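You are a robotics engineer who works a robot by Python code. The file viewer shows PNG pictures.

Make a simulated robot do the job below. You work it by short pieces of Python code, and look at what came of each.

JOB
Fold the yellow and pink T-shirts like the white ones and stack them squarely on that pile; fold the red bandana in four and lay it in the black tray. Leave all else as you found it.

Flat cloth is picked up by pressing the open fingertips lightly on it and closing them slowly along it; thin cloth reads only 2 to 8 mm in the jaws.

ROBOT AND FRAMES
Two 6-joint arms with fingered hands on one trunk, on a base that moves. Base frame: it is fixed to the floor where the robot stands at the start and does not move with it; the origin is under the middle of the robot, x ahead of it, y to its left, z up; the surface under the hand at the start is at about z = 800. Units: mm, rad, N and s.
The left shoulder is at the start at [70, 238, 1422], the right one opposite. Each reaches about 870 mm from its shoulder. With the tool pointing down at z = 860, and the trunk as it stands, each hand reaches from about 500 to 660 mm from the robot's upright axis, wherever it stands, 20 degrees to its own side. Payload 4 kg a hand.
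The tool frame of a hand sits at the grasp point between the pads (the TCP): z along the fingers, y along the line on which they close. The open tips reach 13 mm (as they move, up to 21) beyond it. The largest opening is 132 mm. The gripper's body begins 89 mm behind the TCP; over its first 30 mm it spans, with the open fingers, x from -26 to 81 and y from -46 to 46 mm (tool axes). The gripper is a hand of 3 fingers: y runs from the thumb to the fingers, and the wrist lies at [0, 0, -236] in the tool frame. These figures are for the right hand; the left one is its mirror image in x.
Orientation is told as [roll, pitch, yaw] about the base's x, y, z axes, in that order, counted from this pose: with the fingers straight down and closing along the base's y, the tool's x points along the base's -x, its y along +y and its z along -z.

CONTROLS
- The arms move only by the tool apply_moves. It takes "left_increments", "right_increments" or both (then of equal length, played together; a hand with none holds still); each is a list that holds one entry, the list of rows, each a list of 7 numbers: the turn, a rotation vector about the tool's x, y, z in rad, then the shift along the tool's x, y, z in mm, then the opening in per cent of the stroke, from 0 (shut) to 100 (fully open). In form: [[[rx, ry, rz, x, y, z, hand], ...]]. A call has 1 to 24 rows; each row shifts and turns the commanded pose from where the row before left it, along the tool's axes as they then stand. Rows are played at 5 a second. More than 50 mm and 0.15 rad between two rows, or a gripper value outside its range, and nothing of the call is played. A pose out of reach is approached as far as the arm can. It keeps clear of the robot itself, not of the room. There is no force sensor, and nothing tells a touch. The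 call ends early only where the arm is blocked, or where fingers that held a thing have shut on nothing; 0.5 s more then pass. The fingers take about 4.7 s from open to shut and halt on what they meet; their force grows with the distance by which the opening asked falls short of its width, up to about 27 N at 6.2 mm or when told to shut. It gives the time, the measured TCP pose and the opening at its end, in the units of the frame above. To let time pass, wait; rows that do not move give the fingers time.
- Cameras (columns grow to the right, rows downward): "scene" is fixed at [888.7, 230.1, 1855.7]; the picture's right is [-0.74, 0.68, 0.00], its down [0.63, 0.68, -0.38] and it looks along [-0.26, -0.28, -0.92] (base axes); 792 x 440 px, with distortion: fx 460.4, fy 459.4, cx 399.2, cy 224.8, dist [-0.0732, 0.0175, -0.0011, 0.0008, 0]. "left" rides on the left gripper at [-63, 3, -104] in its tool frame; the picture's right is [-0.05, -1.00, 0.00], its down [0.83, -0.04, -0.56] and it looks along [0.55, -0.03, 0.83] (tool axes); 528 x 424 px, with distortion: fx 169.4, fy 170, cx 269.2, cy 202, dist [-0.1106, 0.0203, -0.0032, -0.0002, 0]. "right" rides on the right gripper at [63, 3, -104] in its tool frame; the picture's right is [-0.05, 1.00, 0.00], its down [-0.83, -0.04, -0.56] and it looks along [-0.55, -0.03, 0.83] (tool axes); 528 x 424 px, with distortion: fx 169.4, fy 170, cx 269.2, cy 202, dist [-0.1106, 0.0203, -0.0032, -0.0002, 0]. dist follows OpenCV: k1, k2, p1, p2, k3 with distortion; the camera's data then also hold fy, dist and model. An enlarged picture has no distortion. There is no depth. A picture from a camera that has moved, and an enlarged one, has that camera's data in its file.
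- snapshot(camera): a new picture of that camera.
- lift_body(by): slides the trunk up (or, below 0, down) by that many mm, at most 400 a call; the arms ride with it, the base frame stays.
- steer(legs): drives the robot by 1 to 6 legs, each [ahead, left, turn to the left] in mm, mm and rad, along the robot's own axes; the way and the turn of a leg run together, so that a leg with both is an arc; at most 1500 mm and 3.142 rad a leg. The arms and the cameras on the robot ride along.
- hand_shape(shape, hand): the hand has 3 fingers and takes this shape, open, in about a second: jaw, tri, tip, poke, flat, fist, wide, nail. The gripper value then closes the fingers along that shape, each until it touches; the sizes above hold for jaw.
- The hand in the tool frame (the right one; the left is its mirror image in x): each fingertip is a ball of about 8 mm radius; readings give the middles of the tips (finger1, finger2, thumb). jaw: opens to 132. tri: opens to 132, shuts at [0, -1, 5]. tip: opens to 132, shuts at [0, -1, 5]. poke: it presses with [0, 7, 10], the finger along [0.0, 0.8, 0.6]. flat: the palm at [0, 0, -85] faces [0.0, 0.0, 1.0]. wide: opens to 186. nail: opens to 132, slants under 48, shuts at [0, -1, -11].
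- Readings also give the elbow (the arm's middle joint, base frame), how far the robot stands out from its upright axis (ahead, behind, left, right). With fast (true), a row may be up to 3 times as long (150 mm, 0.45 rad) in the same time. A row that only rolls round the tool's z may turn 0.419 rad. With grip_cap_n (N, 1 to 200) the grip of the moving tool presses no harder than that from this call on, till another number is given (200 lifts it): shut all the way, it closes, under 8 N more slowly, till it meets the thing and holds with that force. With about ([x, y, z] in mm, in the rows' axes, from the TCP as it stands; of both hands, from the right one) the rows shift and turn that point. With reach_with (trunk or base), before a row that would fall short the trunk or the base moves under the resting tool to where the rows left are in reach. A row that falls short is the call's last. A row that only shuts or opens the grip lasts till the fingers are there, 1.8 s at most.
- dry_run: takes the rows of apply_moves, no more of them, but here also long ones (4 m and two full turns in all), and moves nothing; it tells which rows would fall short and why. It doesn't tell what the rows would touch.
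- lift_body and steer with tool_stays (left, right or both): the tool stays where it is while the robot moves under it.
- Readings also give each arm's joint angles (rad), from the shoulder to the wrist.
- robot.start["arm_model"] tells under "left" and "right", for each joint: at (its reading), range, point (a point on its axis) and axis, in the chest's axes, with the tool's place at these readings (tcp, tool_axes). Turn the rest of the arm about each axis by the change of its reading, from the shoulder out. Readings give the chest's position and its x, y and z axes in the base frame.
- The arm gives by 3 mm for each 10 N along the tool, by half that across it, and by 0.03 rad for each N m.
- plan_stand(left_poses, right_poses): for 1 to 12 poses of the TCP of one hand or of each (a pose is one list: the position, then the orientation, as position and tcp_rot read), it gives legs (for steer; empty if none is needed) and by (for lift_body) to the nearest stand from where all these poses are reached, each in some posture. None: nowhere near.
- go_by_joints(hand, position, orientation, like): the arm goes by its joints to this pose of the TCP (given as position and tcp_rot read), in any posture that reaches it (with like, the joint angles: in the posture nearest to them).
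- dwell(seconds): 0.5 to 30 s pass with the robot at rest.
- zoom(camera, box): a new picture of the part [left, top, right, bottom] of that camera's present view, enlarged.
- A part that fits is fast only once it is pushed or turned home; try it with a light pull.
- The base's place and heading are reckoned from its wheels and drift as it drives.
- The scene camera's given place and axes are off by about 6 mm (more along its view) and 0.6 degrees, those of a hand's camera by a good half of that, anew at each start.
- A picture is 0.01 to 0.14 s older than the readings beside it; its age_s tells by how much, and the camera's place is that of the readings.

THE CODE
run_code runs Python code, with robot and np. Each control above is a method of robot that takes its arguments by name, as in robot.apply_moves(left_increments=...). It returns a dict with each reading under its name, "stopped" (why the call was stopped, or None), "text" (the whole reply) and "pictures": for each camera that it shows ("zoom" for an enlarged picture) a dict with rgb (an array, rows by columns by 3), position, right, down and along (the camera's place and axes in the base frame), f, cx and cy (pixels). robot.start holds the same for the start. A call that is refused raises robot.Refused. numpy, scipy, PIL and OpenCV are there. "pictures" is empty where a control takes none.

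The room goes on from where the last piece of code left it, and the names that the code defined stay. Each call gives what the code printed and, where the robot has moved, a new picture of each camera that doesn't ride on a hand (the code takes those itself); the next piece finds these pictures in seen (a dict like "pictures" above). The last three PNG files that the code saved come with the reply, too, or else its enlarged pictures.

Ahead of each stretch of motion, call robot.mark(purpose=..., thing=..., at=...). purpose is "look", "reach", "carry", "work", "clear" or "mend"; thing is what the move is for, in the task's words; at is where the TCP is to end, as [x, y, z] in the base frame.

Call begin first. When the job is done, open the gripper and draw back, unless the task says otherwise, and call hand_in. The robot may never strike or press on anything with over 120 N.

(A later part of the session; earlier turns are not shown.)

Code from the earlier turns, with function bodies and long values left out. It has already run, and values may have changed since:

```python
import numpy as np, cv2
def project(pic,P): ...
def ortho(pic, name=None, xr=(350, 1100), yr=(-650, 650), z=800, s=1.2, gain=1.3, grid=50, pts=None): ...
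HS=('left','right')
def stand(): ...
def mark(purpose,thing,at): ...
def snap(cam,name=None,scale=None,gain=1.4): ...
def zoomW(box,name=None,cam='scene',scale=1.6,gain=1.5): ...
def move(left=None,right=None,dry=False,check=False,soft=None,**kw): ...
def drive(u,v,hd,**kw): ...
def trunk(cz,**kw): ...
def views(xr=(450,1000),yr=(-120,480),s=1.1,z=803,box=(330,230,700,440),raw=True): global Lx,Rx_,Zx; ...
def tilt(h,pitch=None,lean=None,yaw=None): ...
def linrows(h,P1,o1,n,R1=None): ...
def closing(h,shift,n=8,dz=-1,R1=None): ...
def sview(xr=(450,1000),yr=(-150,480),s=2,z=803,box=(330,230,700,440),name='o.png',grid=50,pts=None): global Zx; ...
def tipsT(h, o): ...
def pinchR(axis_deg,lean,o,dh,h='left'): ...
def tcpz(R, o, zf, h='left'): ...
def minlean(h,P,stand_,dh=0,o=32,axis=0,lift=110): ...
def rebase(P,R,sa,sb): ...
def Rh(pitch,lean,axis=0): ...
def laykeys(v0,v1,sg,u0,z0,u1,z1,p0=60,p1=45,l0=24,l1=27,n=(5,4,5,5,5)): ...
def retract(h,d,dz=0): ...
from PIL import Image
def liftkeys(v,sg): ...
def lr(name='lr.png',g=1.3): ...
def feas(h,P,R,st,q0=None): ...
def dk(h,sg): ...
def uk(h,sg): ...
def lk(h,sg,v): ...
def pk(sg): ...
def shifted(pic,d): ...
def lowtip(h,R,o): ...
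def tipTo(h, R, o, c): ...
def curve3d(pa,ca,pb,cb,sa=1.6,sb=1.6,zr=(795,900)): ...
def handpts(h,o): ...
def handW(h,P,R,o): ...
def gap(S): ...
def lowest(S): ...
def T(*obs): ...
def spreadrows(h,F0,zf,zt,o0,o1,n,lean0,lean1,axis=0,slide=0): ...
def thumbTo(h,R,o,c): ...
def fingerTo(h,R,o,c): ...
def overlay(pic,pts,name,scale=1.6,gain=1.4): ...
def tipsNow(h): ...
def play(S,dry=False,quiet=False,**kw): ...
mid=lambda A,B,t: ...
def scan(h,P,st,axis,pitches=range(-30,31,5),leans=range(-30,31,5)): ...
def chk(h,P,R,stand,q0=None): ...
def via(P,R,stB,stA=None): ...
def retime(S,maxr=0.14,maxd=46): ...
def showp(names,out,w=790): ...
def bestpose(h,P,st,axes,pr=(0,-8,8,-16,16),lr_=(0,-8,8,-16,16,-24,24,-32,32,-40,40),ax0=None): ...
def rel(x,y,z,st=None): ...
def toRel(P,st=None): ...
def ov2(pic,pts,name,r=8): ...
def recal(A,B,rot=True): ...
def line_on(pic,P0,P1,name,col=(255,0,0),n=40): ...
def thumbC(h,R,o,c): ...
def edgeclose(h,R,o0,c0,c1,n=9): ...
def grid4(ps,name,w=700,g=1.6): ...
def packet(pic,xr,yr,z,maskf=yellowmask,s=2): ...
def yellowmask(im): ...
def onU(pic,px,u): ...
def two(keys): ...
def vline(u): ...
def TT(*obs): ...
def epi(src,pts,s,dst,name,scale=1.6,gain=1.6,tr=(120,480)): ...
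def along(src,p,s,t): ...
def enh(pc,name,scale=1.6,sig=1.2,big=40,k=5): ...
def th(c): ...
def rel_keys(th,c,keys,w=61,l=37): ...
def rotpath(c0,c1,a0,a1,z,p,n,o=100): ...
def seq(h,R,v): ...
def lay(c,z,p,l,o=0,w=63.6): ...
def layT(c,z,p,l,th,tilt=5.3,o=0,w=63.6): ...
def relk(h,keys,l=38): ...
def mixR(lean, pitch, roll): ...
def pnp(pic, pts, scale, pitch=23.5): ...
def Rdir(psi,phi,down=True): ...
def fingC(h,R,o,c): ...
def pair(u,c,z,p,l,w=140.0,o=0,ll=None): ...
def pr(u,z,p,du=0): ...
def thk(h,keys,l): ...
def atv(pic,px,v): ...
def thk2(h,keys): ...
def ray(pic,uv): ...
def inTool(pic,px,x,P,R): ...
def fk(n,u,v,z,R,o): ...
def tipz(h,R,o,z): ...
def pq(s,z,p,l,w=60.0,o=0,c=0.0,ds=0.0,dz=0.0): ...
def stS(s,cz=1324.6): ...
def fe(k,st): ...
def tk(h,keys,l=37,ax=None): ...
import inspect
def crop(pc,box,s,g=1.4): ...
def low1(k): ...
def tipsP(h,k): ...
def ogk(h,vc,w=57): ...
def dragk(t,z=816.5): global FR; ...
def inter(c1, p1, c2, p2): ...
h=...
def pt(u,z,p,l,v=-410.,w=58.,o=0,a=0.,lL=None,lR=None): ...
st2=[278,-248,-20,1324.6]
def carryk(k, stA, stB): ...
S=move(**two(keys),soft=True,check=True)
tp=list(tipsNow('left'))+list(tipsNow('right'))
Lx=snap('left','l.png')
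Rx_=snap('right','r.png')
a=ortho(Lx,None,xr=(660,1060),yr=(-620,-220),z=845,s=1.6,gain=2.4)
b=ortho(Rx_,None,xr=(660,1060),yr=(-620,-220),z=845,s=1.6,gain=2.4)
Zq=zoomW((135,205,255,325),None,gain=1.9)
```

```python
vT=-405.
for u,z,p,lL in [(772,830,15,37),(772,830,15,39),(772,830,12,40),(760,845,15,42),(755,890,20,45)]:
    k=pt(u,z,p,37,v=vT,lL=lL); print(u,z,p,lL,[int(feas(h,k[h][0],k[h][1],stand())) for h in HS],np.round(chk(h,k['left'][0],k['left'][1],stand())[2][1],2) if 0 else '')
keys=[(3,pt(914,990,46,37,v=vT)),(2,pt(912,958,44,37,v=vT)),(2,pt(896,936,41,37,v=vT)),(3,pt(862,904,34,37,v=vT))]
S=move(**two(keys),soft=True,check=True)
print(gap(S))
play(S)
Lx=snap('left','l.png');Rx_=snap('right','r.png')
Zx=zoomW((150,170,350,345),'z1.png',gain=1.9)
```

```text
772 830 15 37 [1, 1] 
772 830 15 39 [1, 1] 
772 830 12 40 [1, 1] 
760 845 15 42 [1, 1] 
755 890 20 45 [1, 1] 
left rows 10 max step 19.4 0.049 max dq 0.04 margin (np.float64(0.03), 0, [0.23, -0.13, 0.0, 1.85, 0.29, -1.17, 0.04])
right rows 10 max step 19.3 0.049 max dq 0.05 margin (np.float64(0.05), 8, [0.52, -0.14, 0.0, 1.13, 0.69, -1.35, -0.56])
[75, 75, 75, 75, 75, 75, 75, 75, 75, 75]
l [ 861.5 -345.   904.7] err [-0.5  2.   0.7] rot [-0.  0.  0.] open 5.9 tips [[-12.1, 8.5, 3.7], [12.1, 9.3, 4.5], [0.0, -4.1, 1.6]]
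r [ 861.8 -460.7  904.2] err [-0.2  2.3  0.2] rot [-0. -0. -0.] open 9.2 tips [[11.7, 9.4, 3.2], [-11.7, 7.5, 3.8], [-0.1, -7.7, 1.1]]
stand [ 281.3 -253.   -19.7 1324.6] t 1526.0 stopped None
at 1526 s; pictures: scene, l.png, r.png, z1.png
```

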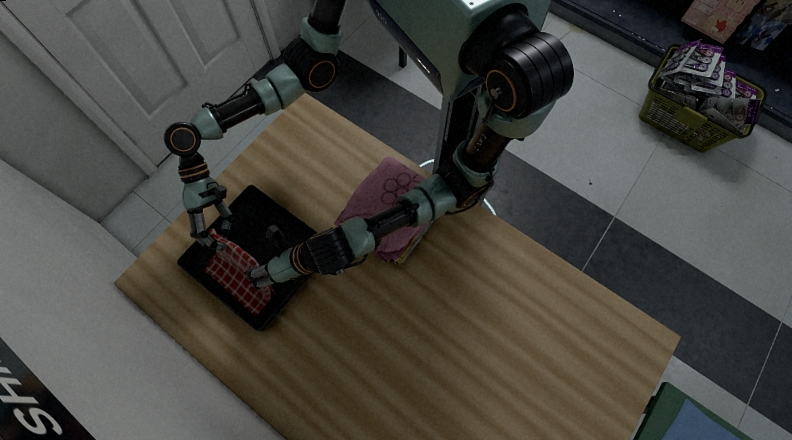

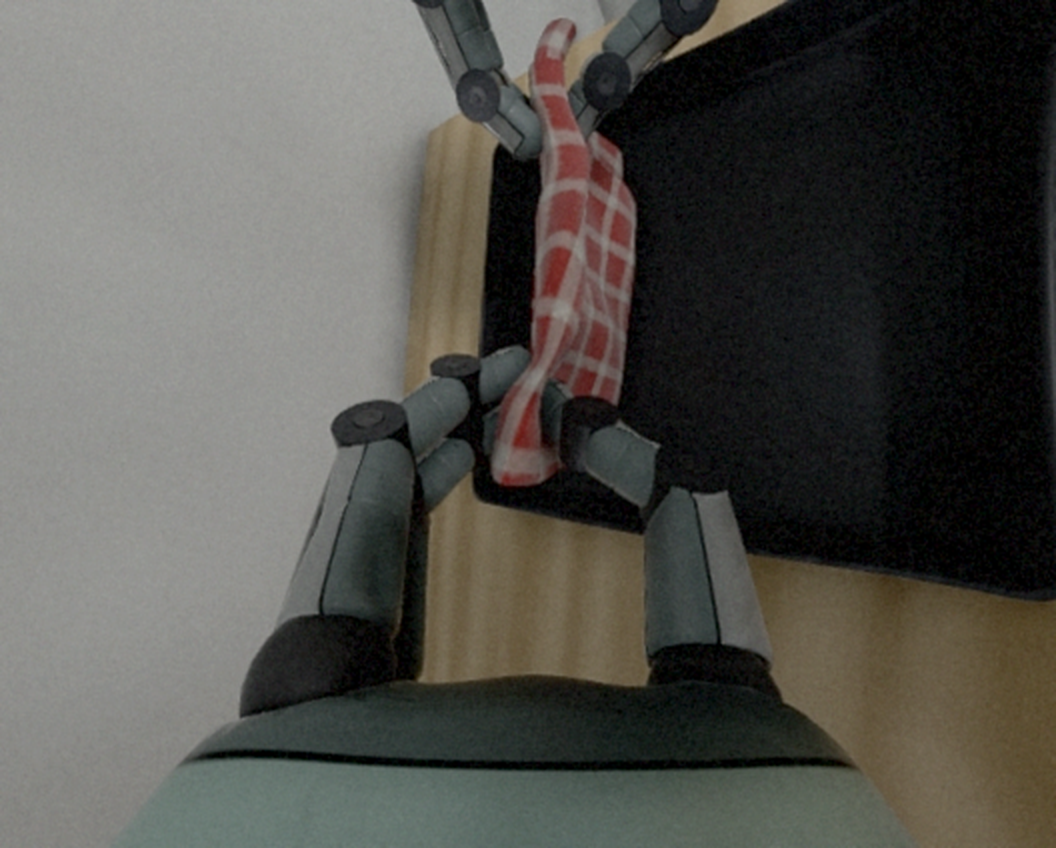

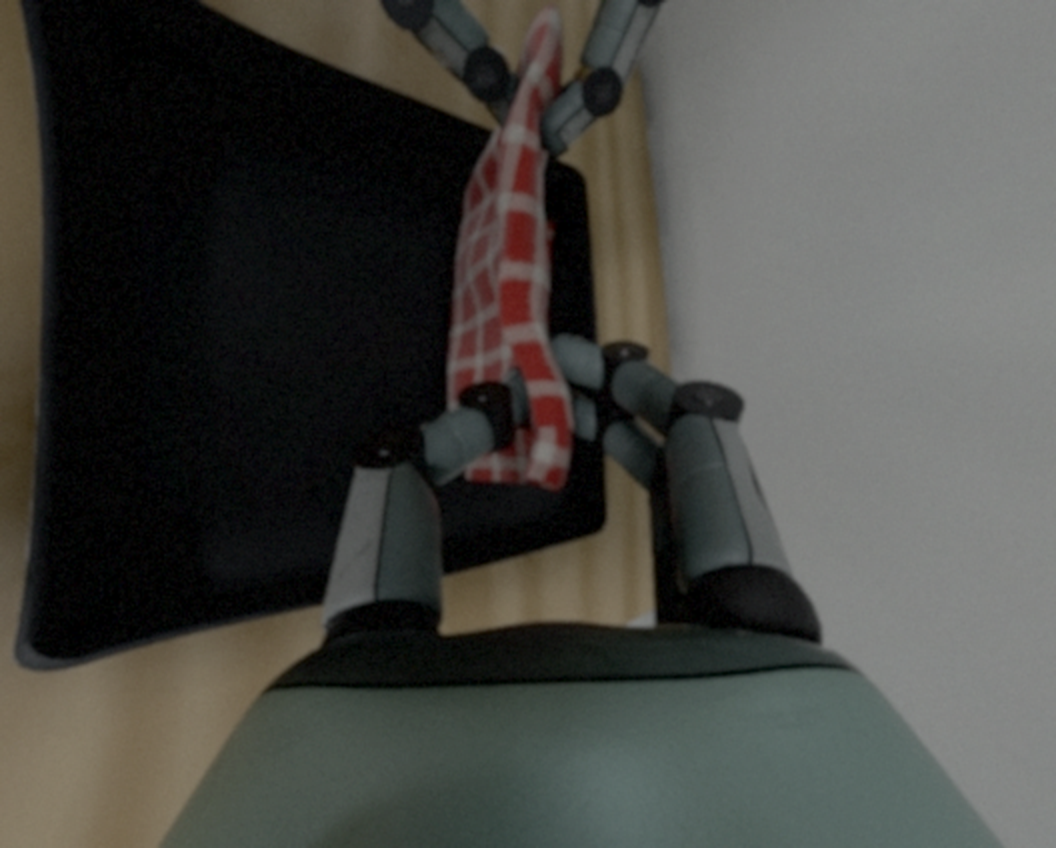

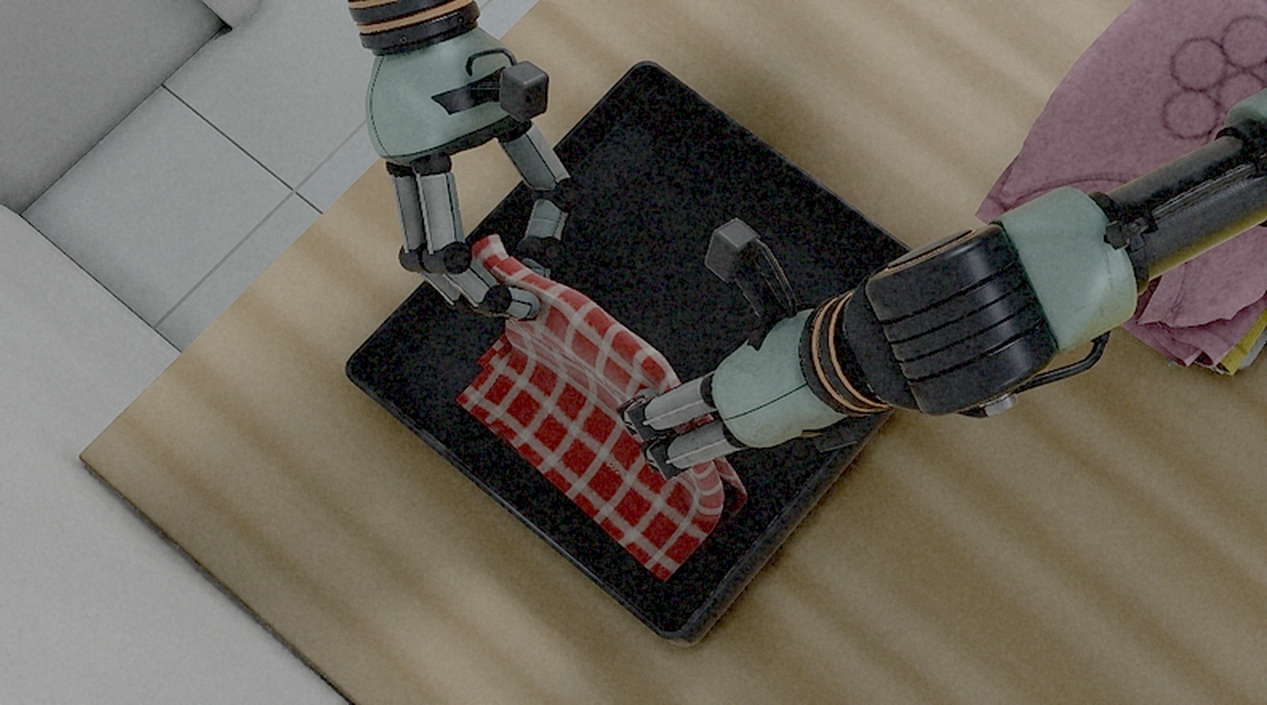

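```python
Zx=zoomW((215,265,290,325),'z1.png',gain=1.9)
ZL=zoomW((250,40,350,230),'zl.png',cam='left',scale=1.3,gain=1.8)
ZR=zoomW((190,50,290,250),'zr.png',cam='right',scale=1.3,gain=1.8)
```

```text
at 1526 s; pictures: z1.png, zl.png, zr.png
```

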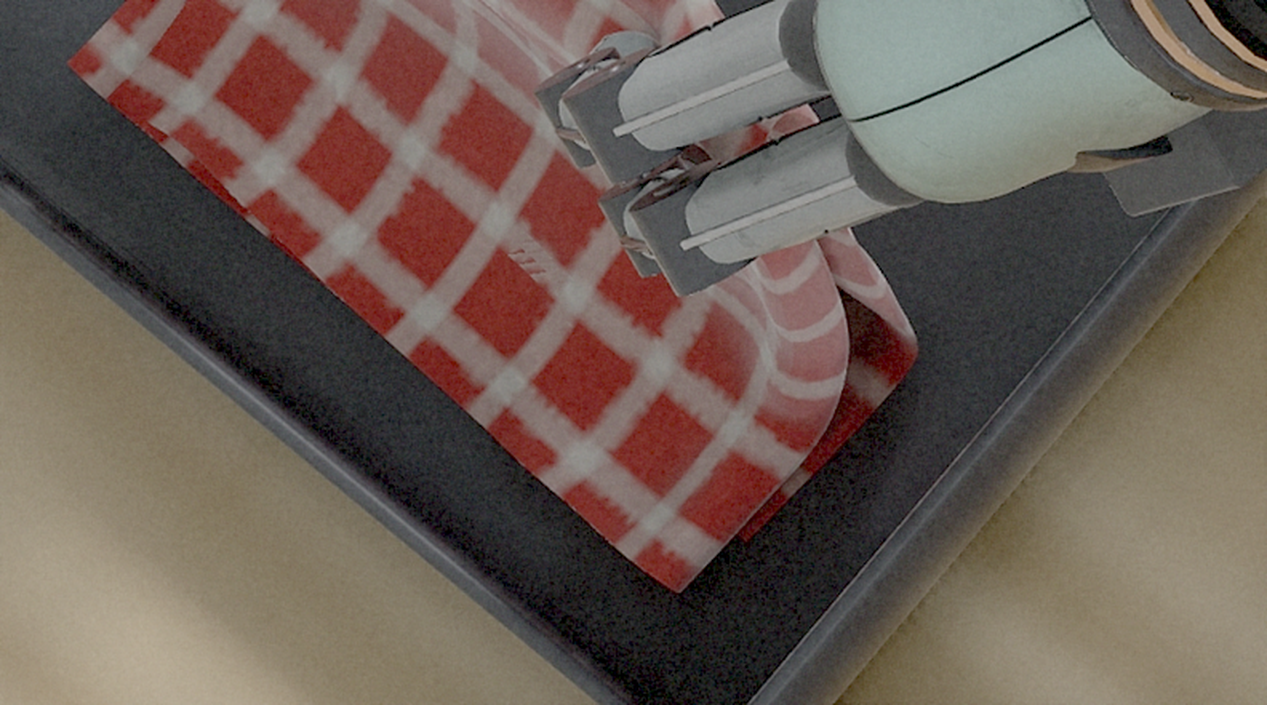

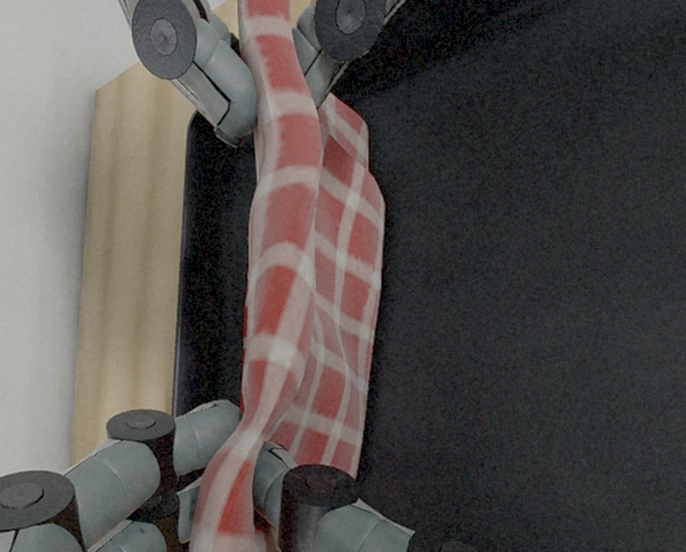

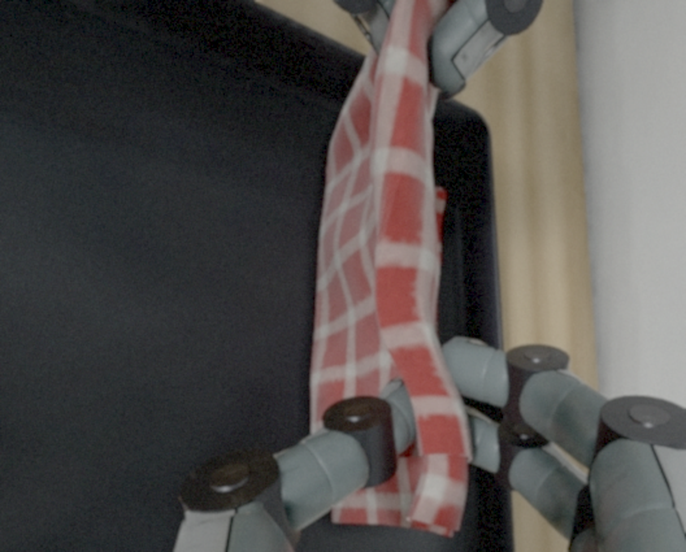

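```python
a=ortho(Lx,None,xr=(660,1000),yr=(-600,-230),z=829,s=1.7,gain=2.4)
b=ortho(Rx_,None,xr=(660,1000),yr=(-600,-230),z=829,s=1.7,gain=2.4)
Image.fromarray(np.hstack([a,b])).save('o.png')
print(Lx['position'],Rx_['position'])
def trayclear(S,u0=697,u1=962,v0=-551,v1=-279,zr=833,t=6):
    out={}
    boxes=[((u0,v0,800),(u0+t,v1,zr)),((u1-t,v0,800),(u1,v1,zr)),((u0,v0,800),(u1,v0+t,zr)),((u0,v1-t,800),(u1,v1,zr))]
    for h,s in S.items():
        L=[]
        for P,R,o in s:
            C,r=handW(h,P,R,max(o*1.32,8))
            L.append(int(min((np.linalg.norm(C-np.clip(C,lo,hi),axis=1)-r).min() for lo,hi in boxes)))
        out[h]=L
    return out
keys=[(3,pt(824,870,27,37,v=vT)),(3,pt(786,843,21,37,v=vT)),(3,pt(766,831,16,37,v=vT,lL=38))]
S=move(**two(keys),soft=True,check=True)
print(lowest(S),trayclear(S))
```

```text
[ 797.47 -333.55 1006.1 ] [ 796.18 -472.31 1007.  ]
left rows 9 max step 19.5 0.047 max dq 0.02 margin (np.float64(0.03), 5, [-0.07, -0.13, 0.0, 1.76, 0.45, -1.19, 0.11])
right rows 9 max step 19.5 0.047 max dq 0.03 margin (np.float64(0.05), 8, [0.36, -0.11, 0.0, 1.21, 0.59, -1.55, -0.4])
{'left': [878, 865, 853, 844, 834, 827, 822, 818, 815], 'right': [878, 865, 853, 843, 834, 827, 822, 818, 815]} {'left': [67, 58, 49, 42, 36, 32, 23, 17, 14], 'right': [78, 70, 62, 57, 43, 32, 24, 18, 15]}
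at 1526 s; pictures: o.png
```

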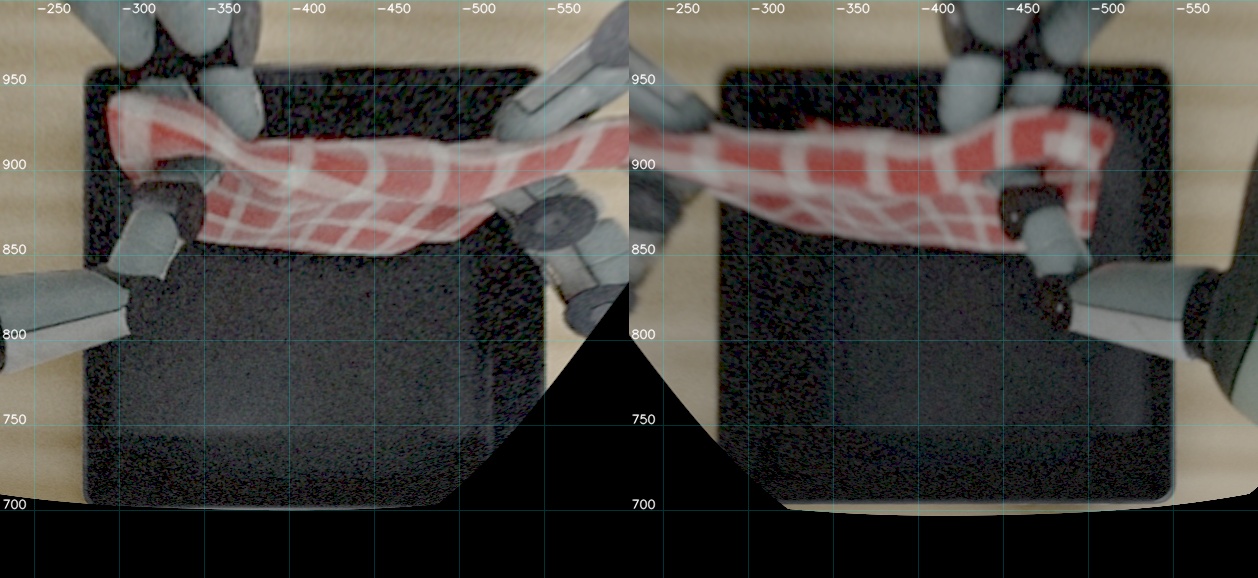

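```python
keys=[(3,pt(824,870,27,37,v=vT)),(3,pt(787,844,22,37,v=vT)),(3,pt(768,832,18,37,v=vT,lL=38))]
S=move(**two(keys),soft=True,check=True)
print(lowest(S),trayclear(S,u0=701,zr=831))
play(S)
Lx=snap('left','l.png');Rx_=snap('right','r.png')
Zx=zoomW((165,175,345,335),'z1.png',gain=1.9)
```

```text
left rows 9 max step 19.5 0.048 max dq 0.03 margin (np.float64(0.03), 5, [-0.07, -0.13, 0.0, 1.76, 0.45, -1.18, 0.1])
right rows 9 max step 19.5 0.048 max dq 0.03 margin (np.float64(0.05), 8, [0.35, -0.11, 0.0, 1.23, 0.6, -1.53, -0.42])
{'left': [878, 865, 853, 844, 835, 828, 823, 819, 816], 'right': [878, 865, 853, 844, 835, 828, 823, 819, 817]} {'left': [68, 59, 51, 44, 37, 31, 23, 17, 14], 'right': [80, 71, 64, 56, 42, 31, 23, 18, 15]}
l [ 767.5 -345.1  832.7] err [-0.5  1.9  0.7] rot [-0. -0. -0.] open 5.9 tips [[-12.1, 8.5, 3.7], [12.1, 9.3, 4.5], [0.0, -4.1, 1.6]]
r [ 767.8 -460.7  832.1] err [-0.2  2.3  0.1] rot [-0.   -0.01 -0.  ] open 8.9 tips [[11.7, 9.4, 3.2], [-11.7, 7.0, 3.0], [0.4, -6.8, 1.3]]
stand [ 281.3 -253.   -19.7 1324.6] t 1528.4 stopped None
at 1529 s; pictures: scene, l.png, r.png, z1.png
```

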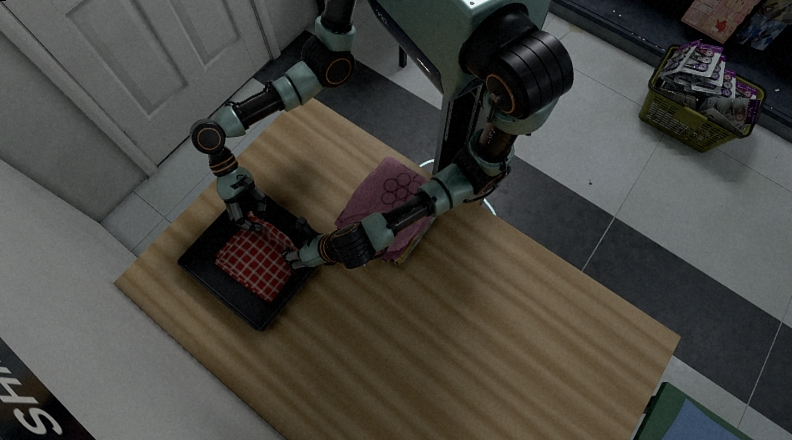

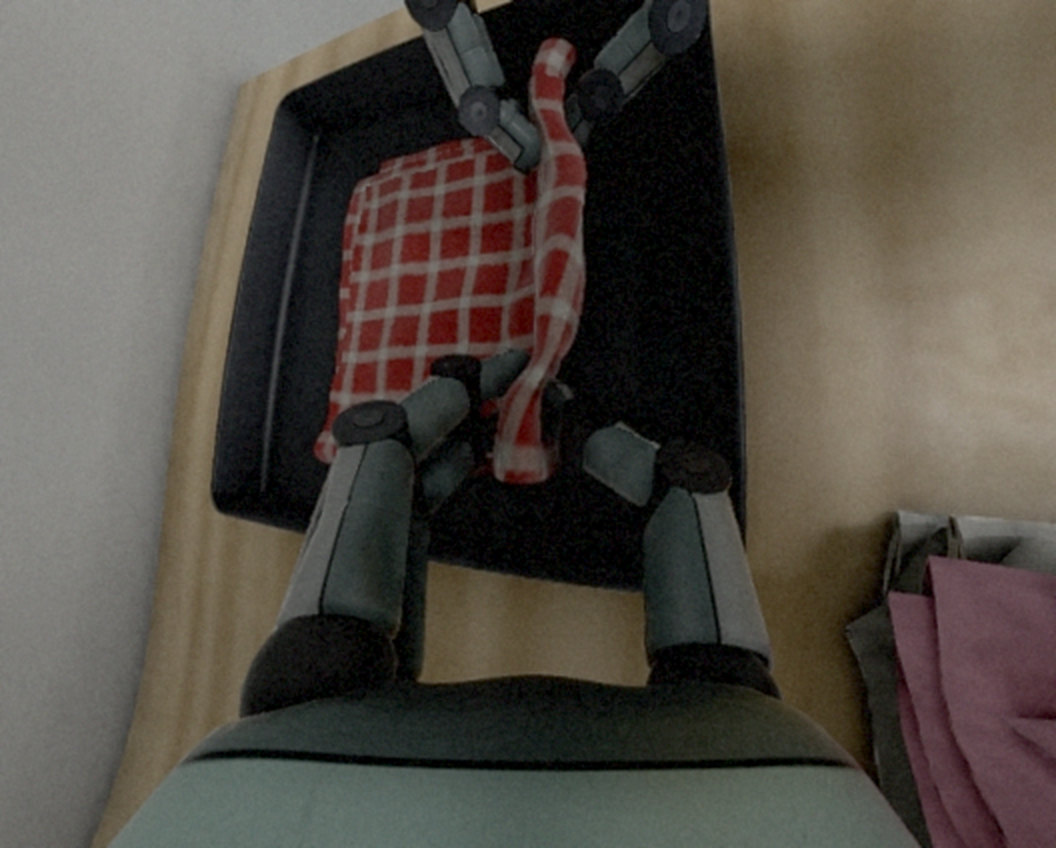

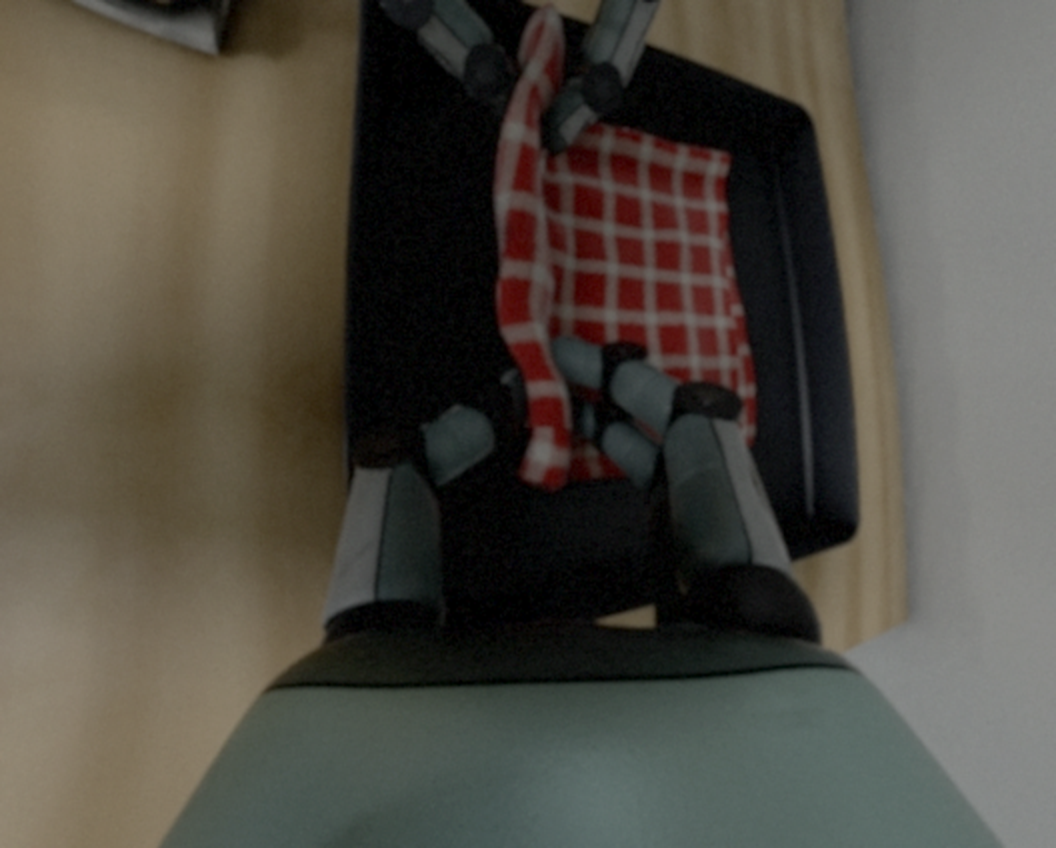

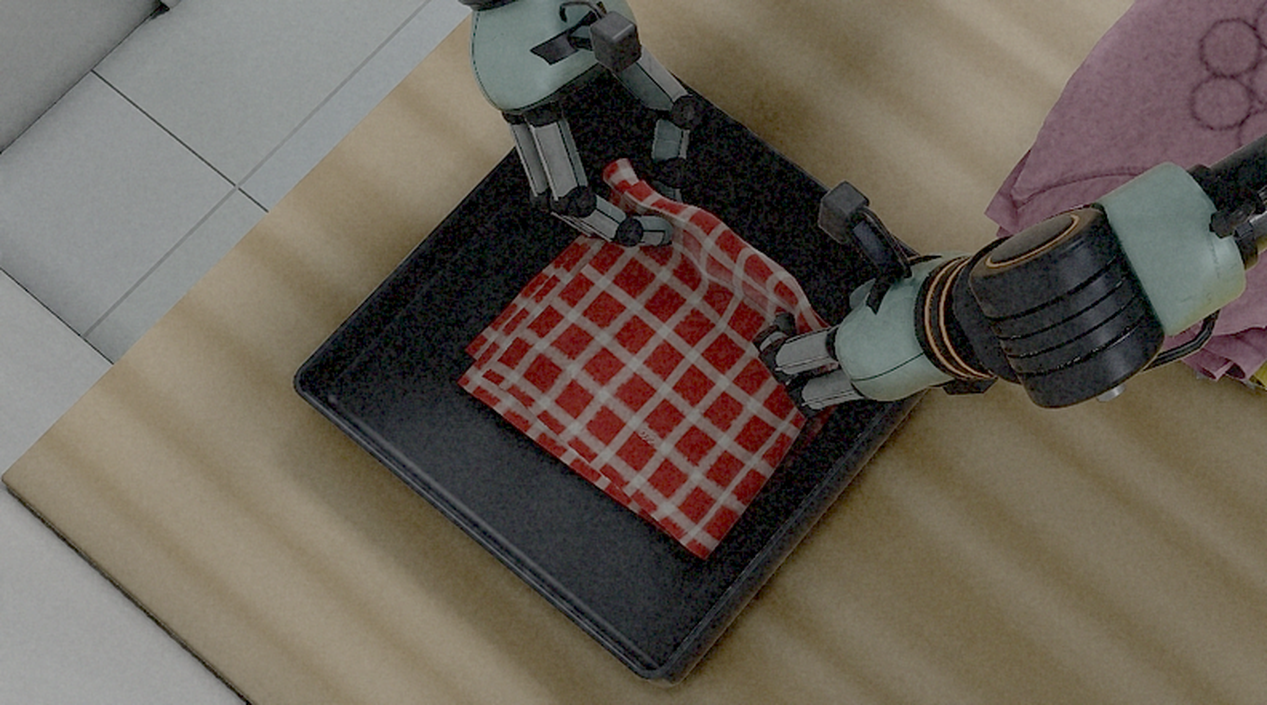

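```python
def pileclear(S,lo=(437,-315,800),hi=(675,-108,893)):
    return {h:[int((lambda W:(np.linalg.norm(W[0]-np.clip(W[0],lo,hi),axis=1)-W[1]).min())(handW(h,P,R,max(o*1.32,8)))) for P,R,o in s] for h,s in S.items()}
keys=[(3,pt(770,837,21,37,v=vT,lL=38,o=15)),(3,pt(758,850,25,38,v=vT,lL=40,o=18)),(3,pt(746,876,27,40,v=vT,lL=43,o=21)),(3,pt(742,935,28,42,v=vT,lL=46,w=64,o=26))]
S=move(**two(keys),soft=True,check=True)
print(lowest(S),trayclear(S,u0=701,zr=831),pileclear(S))
r=play(S,dry=True)
```

```text
left rows 12 max step 24.6 0.034 max dq 0.07 margin (np.float64(0.03), 8, [-0.23, -0.13, 0.0, 1.93, 0.61, -1.14, -0.03])
right rows 12 max step 24.6 0.027 max dq 0.06 margin (np.float64(0.05), 2, [0.32, -0.11, 0.0, 1.27, 0.62, -1.51, -0.45])
{'left': [818, 818, 819, 822, 826, 830, 837, 845, 855, 874, 898, 912], 'right': [818, 818, 819, 821, 825, 830, 836, 844, 855, 873, 897, 912]} {'left': [14, 14, 13, 12, 11, 12, 16, 21, 30, 45, 68, 82], 'right': [15, 15, 14, 12, 11, 13, 17, 22, 29, 45, 67, 81]} {'left': [21, 21, 21, 18, 13, 9, 8, 4, 2, 3, 22, 34], 'right': [159, 158, 157, 156, 153, 151, 149, 147, 146, 146, 148, 151]}
DRY: ['every row is in reach']
at 1529 s; pictures: scene
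```

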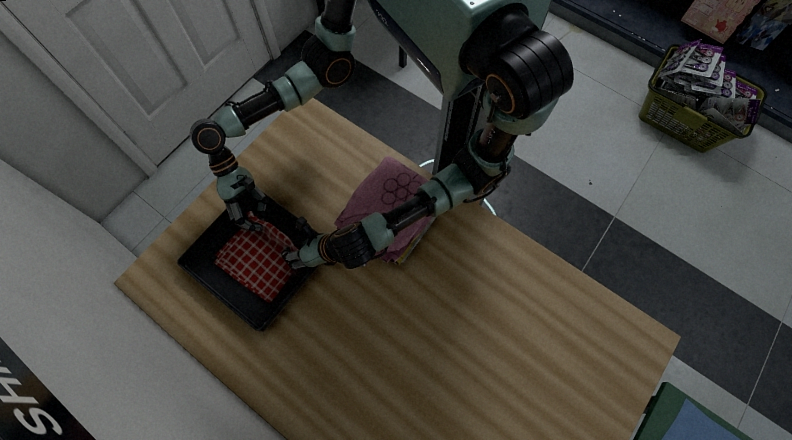

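```python
keys=[(3,pt(770,837,20,37,v=vT,lL=38,o=15)),(3,pt(760,851,21,38,v=vT,lL=39,o=18)),(3,pt(755,880,20,39,v=vT,lL=41,o=19)),(3,pt(760,940,22,42,v=vT,lL=45,w=62,o=24))]
S=move(**two(keys),soft=True,check=True)
print(lowest(S),trayclear(S,u0=701,zr=831),pileclear(S))
pc=min(pileclear(S)['left'])
if pc>=10:
    mark('clear','red bandana',keys[-1][1]['left'][0])
    play(S)
    Lx=snap('left','l.png');Rx_=snap('right','r.png')
    Zx=zoomW((165,175,345,335),'z1.png',gain=1.9)
```

```text
left rows 12 max step 24.8 0.024 max dq 0.06 margin (np.float64(0.03), 8, [-0.14, -0.13, 0.0, 1.92, 0.53, -1.28, 0.12])
right rows 12 max step 24.8 0.029 max dq 0.04 margin (np.float64(0.05), 2, [0.33, -0.11, 0.0, 1.26, 0.61, -1.52, -0.44])
{'left': [818, 818, 819, 822, 827, 832, 840, 850, 862, 881, 905, 920], 'right': [818, 818, 819, 822, 827, 832, 840, 849, 861, 881, 905, 920]} {'left': [14, 14, 14, 14, 14, 16, 23, 30, 40, 57, 79, 93], 'right': [15, 15, 14, 14, 14, 17, 23, 30, 40, 57, 79, 93]} {'left': [22, 22, 22, 21, 18, 17, 15, 13, 13, 22, 41, 53], 'right': [159, 158, 157, 156, 153, 151, 150, 149, 149, 150, 153, 157]}
l [ 759.9 -340.8  941. ] err [-0.1  2.2  1. ] rot [-0.01  0.   -0.  ] open 30.2 tips [[-12.2, 24.3, 6.2], [12.8, 24.7, 5.1], [0.4, -25.0, 3.8]]
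r [ 759.4 -464.7  940.3] err [-0.6  2.3  0.3] rot [-0. -0. -0.] open 30.5 tips [[11.3, 23.6, 5.7], [-11.7, 24.4, 5.4], [-0.8, -25.3, 4.1]]
stand [ 281.3 -253.1  -19.7 1324.6] t 1531.5 stopped None
at 1532 s; pictures: scene, l.png, r.png, z1.png
```

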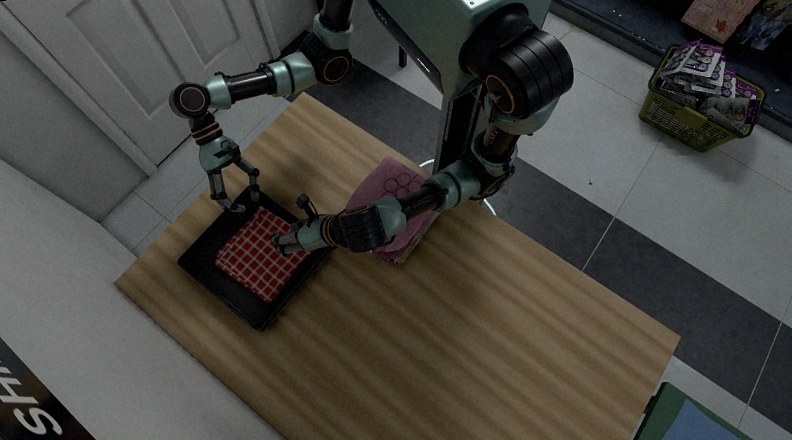

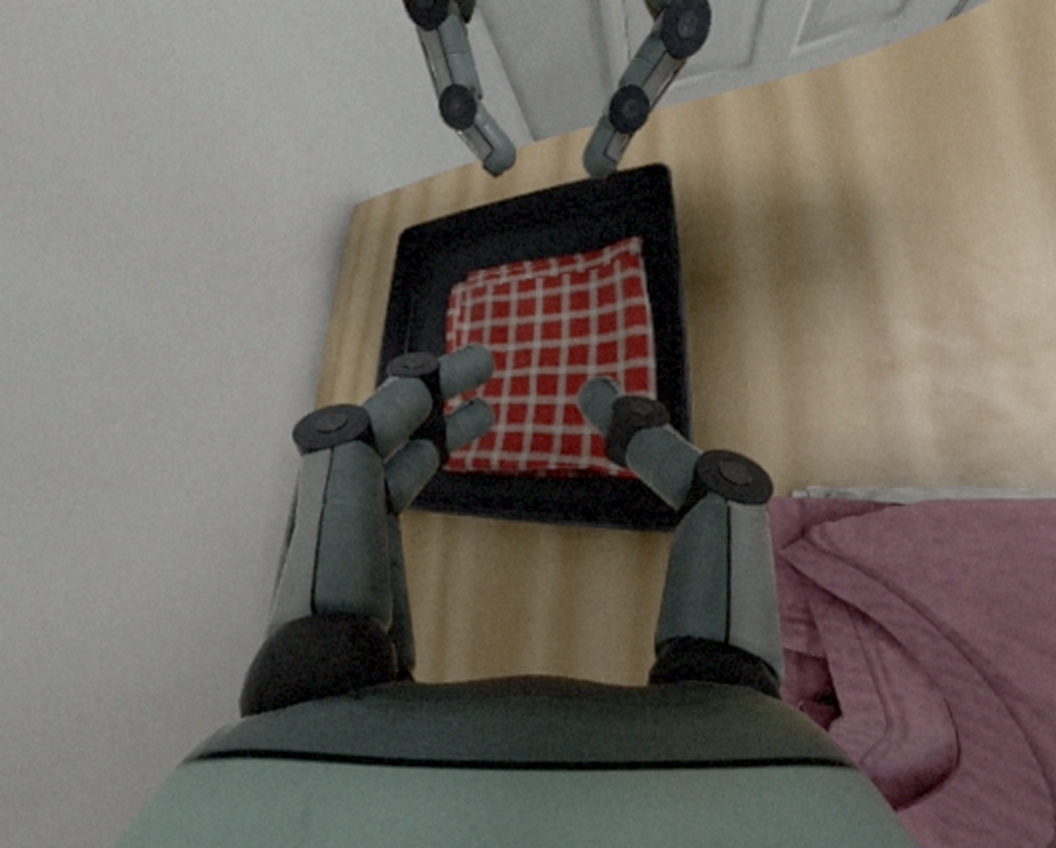

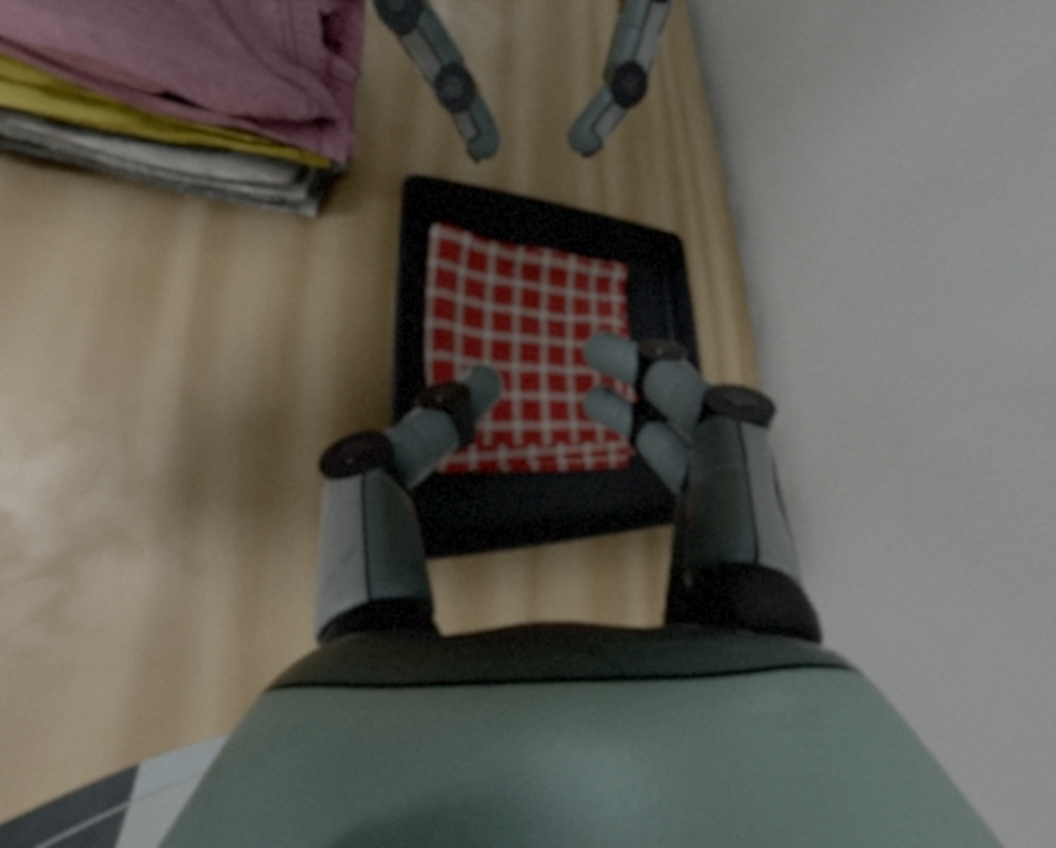

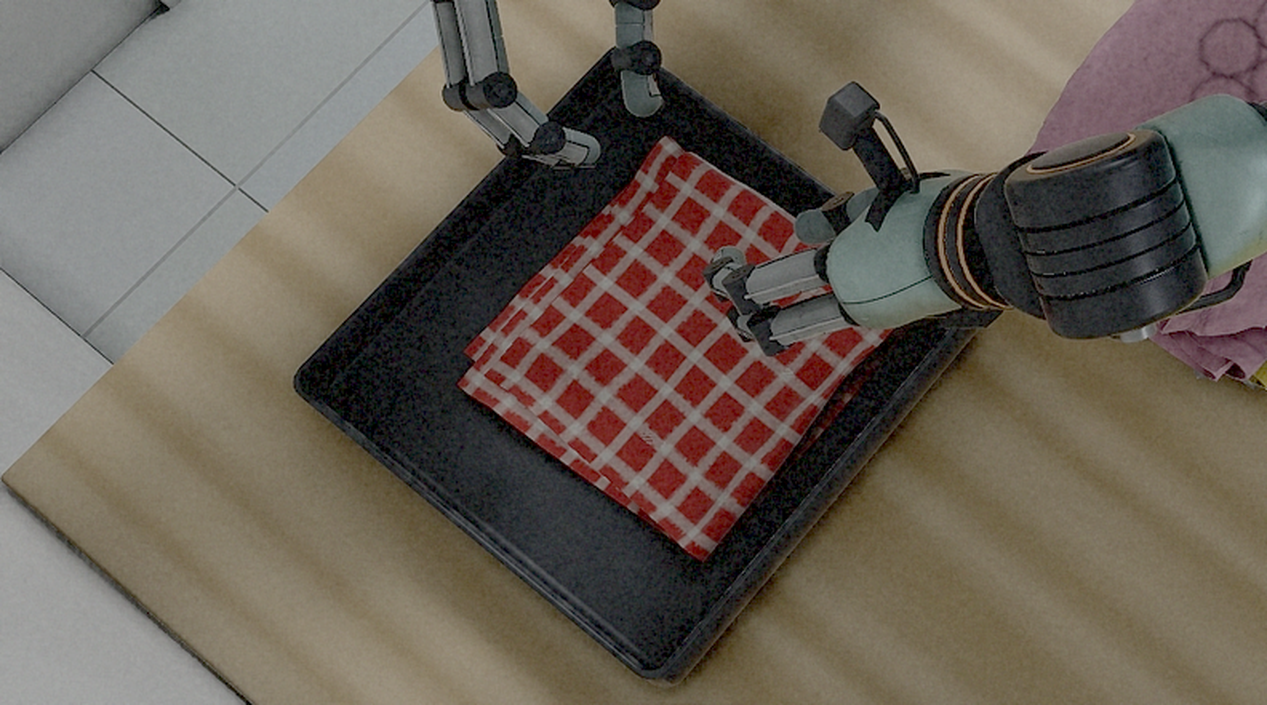

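```python
ZL=zoomW((200,100,360,260),'zl.png',cam='left',scale=2,gain=1.9)
ZR=zoomW((190,90,350,250),'zr.png',cam='right',scale=2,gain=1.9)
Zx=zoomW((235,200,325,310),'z1.png',gain=2.0)
```

```text
at 1532 s; pictures: zl.png, zr.png, z1.png
```

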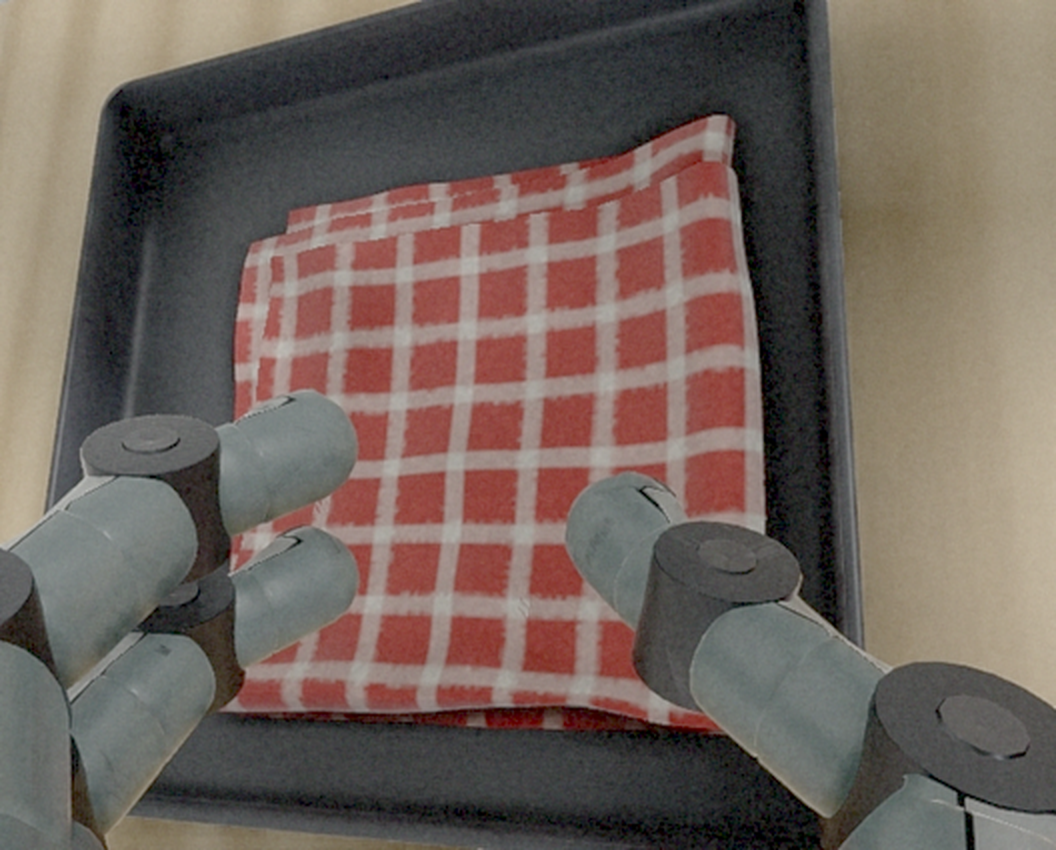

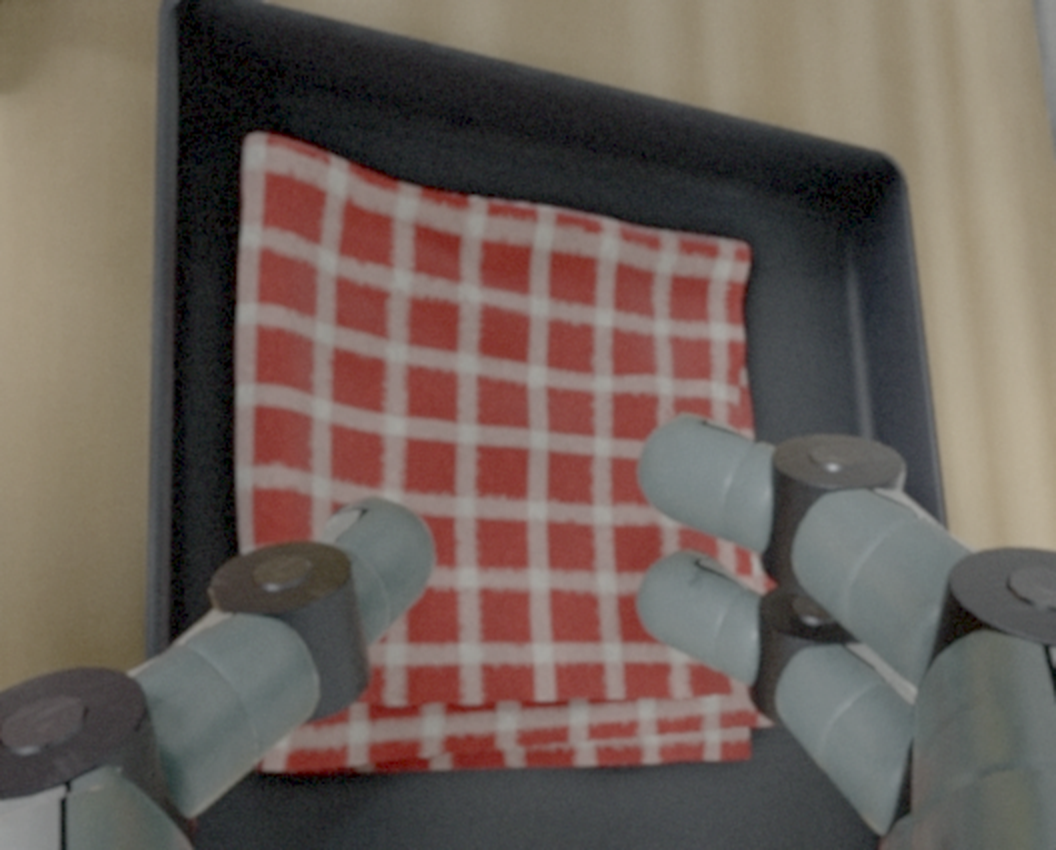

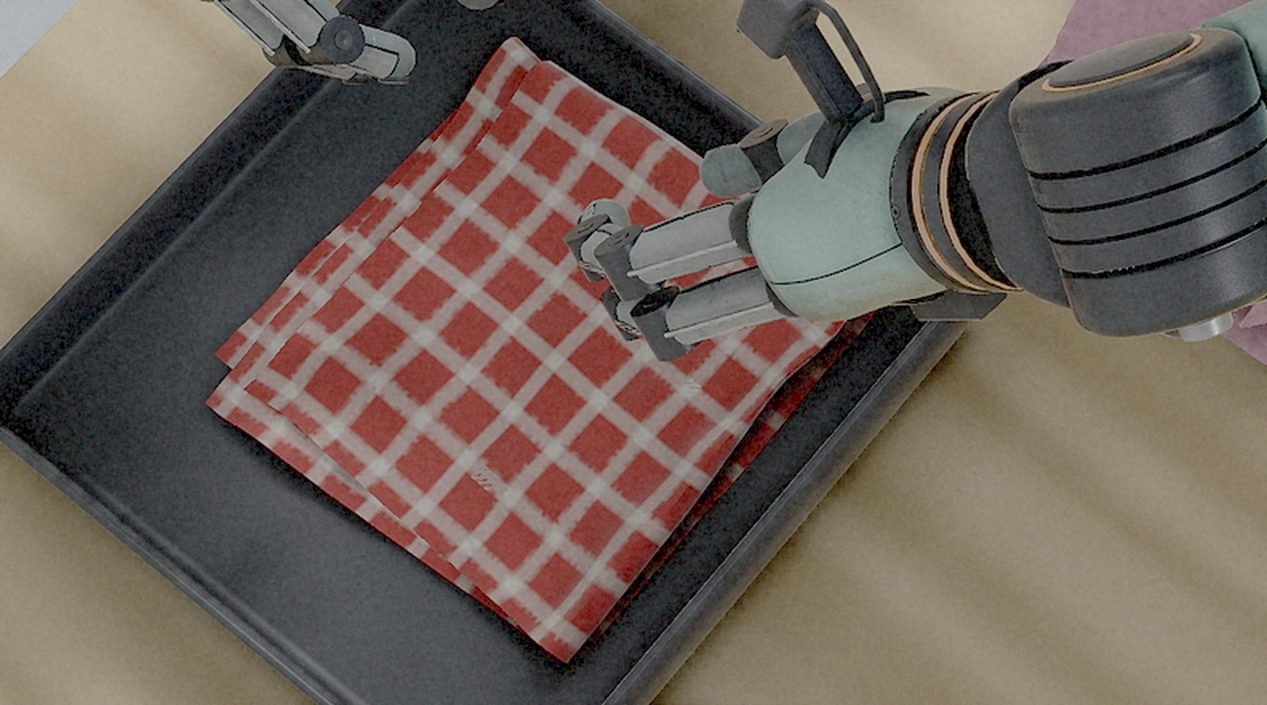

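```python
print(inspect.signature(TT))
# stripe crossings seen in both enlargements (stripe across nearest crease = A, next = B ...)
pts={'crease mid':((755,440),(243,470)),
     'A,4th':((675,370),(322,490)),
     'A,5th':((678,447),(320,410)),
     'C,4th':((535,385),(465,505))}
a=ortho(ZL,None,xr=(690,970),yr=(-560,-270),z=810,s=2.2,gain=1.5)
b=ortho(ZR,None,xr=(690,970),yr=(-560,-270),z=810,s=2.2,gain=1.5)
Image.fromarray(np.hstack([a,b])).save('o.png')
print(ZL['position'],ZR['position'])
```

```text
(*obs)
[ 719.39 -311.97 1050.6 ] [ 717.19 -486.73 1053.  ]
at 1532 s; pictures: o.png
```

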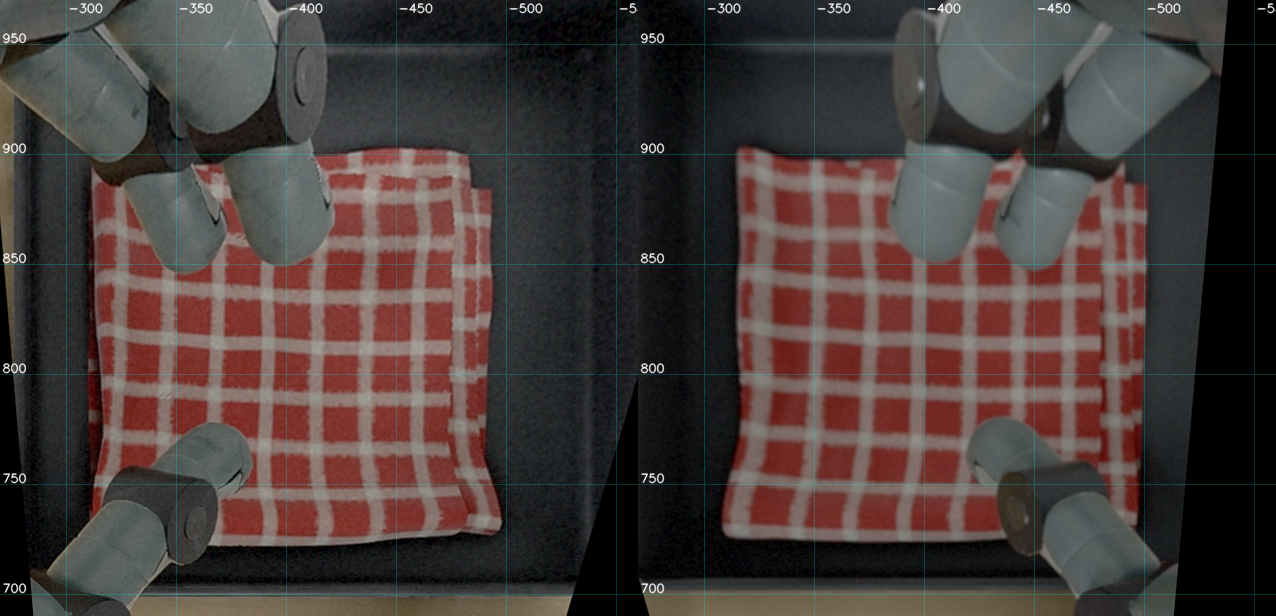

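```python
hd=stand()[2]
kend={'left':(rel(470,215,1075),Rh(30,-38,hd),70),'right':(rel(470,-215,1075),Rh(30,38,hd),70)}
print({h:np.round(kend[h][0]) for h in HS},fe(kend,stand()))
S=move(**two([(3,pt(762,1000,25,42,v=vT+10,lL=45,w=90,o=38)),(6,kend)]),soft=True,check=True)
print(gap(S),pileclear(S),lowest(S))
r=play(S,dry=True)
```

```text
{'left': array([ 796., -209., 1075.]), 'right': array([ 651., -614., 1075.])} 1
left rows 9 max step 27.5 0.072 max dq 0.18 margin (np.float64(0.07), 0, [-0.12, -0.09, 0.0, 2.12, 0.55, -1.42, 0.22])
right rows 9 max step 40.3 0.088 max dq 0.22 margin (np.float64(0.1), 0, [0.35, -0.07, 0.0, 1.57, 0.77, -1.77, -0.26])
[97, 117, 140, 171, 215, 268, 320, 364, 389] {'left': [63, 82, 99, 111, 124, 137, 149, 158, 162], 'right': [163, 175, 190, 205, 227, 253, 279, 300, 311]} {'left': [934, 956, 975, 989, 1002, 1015, 1025, 1032, 1036], 'right': [934, 956, 975, 989, 1002, 1015, 1025, 1033, 1036]}
DRY: ['every row is in reach']
at 1532 s; pictures: scene
```

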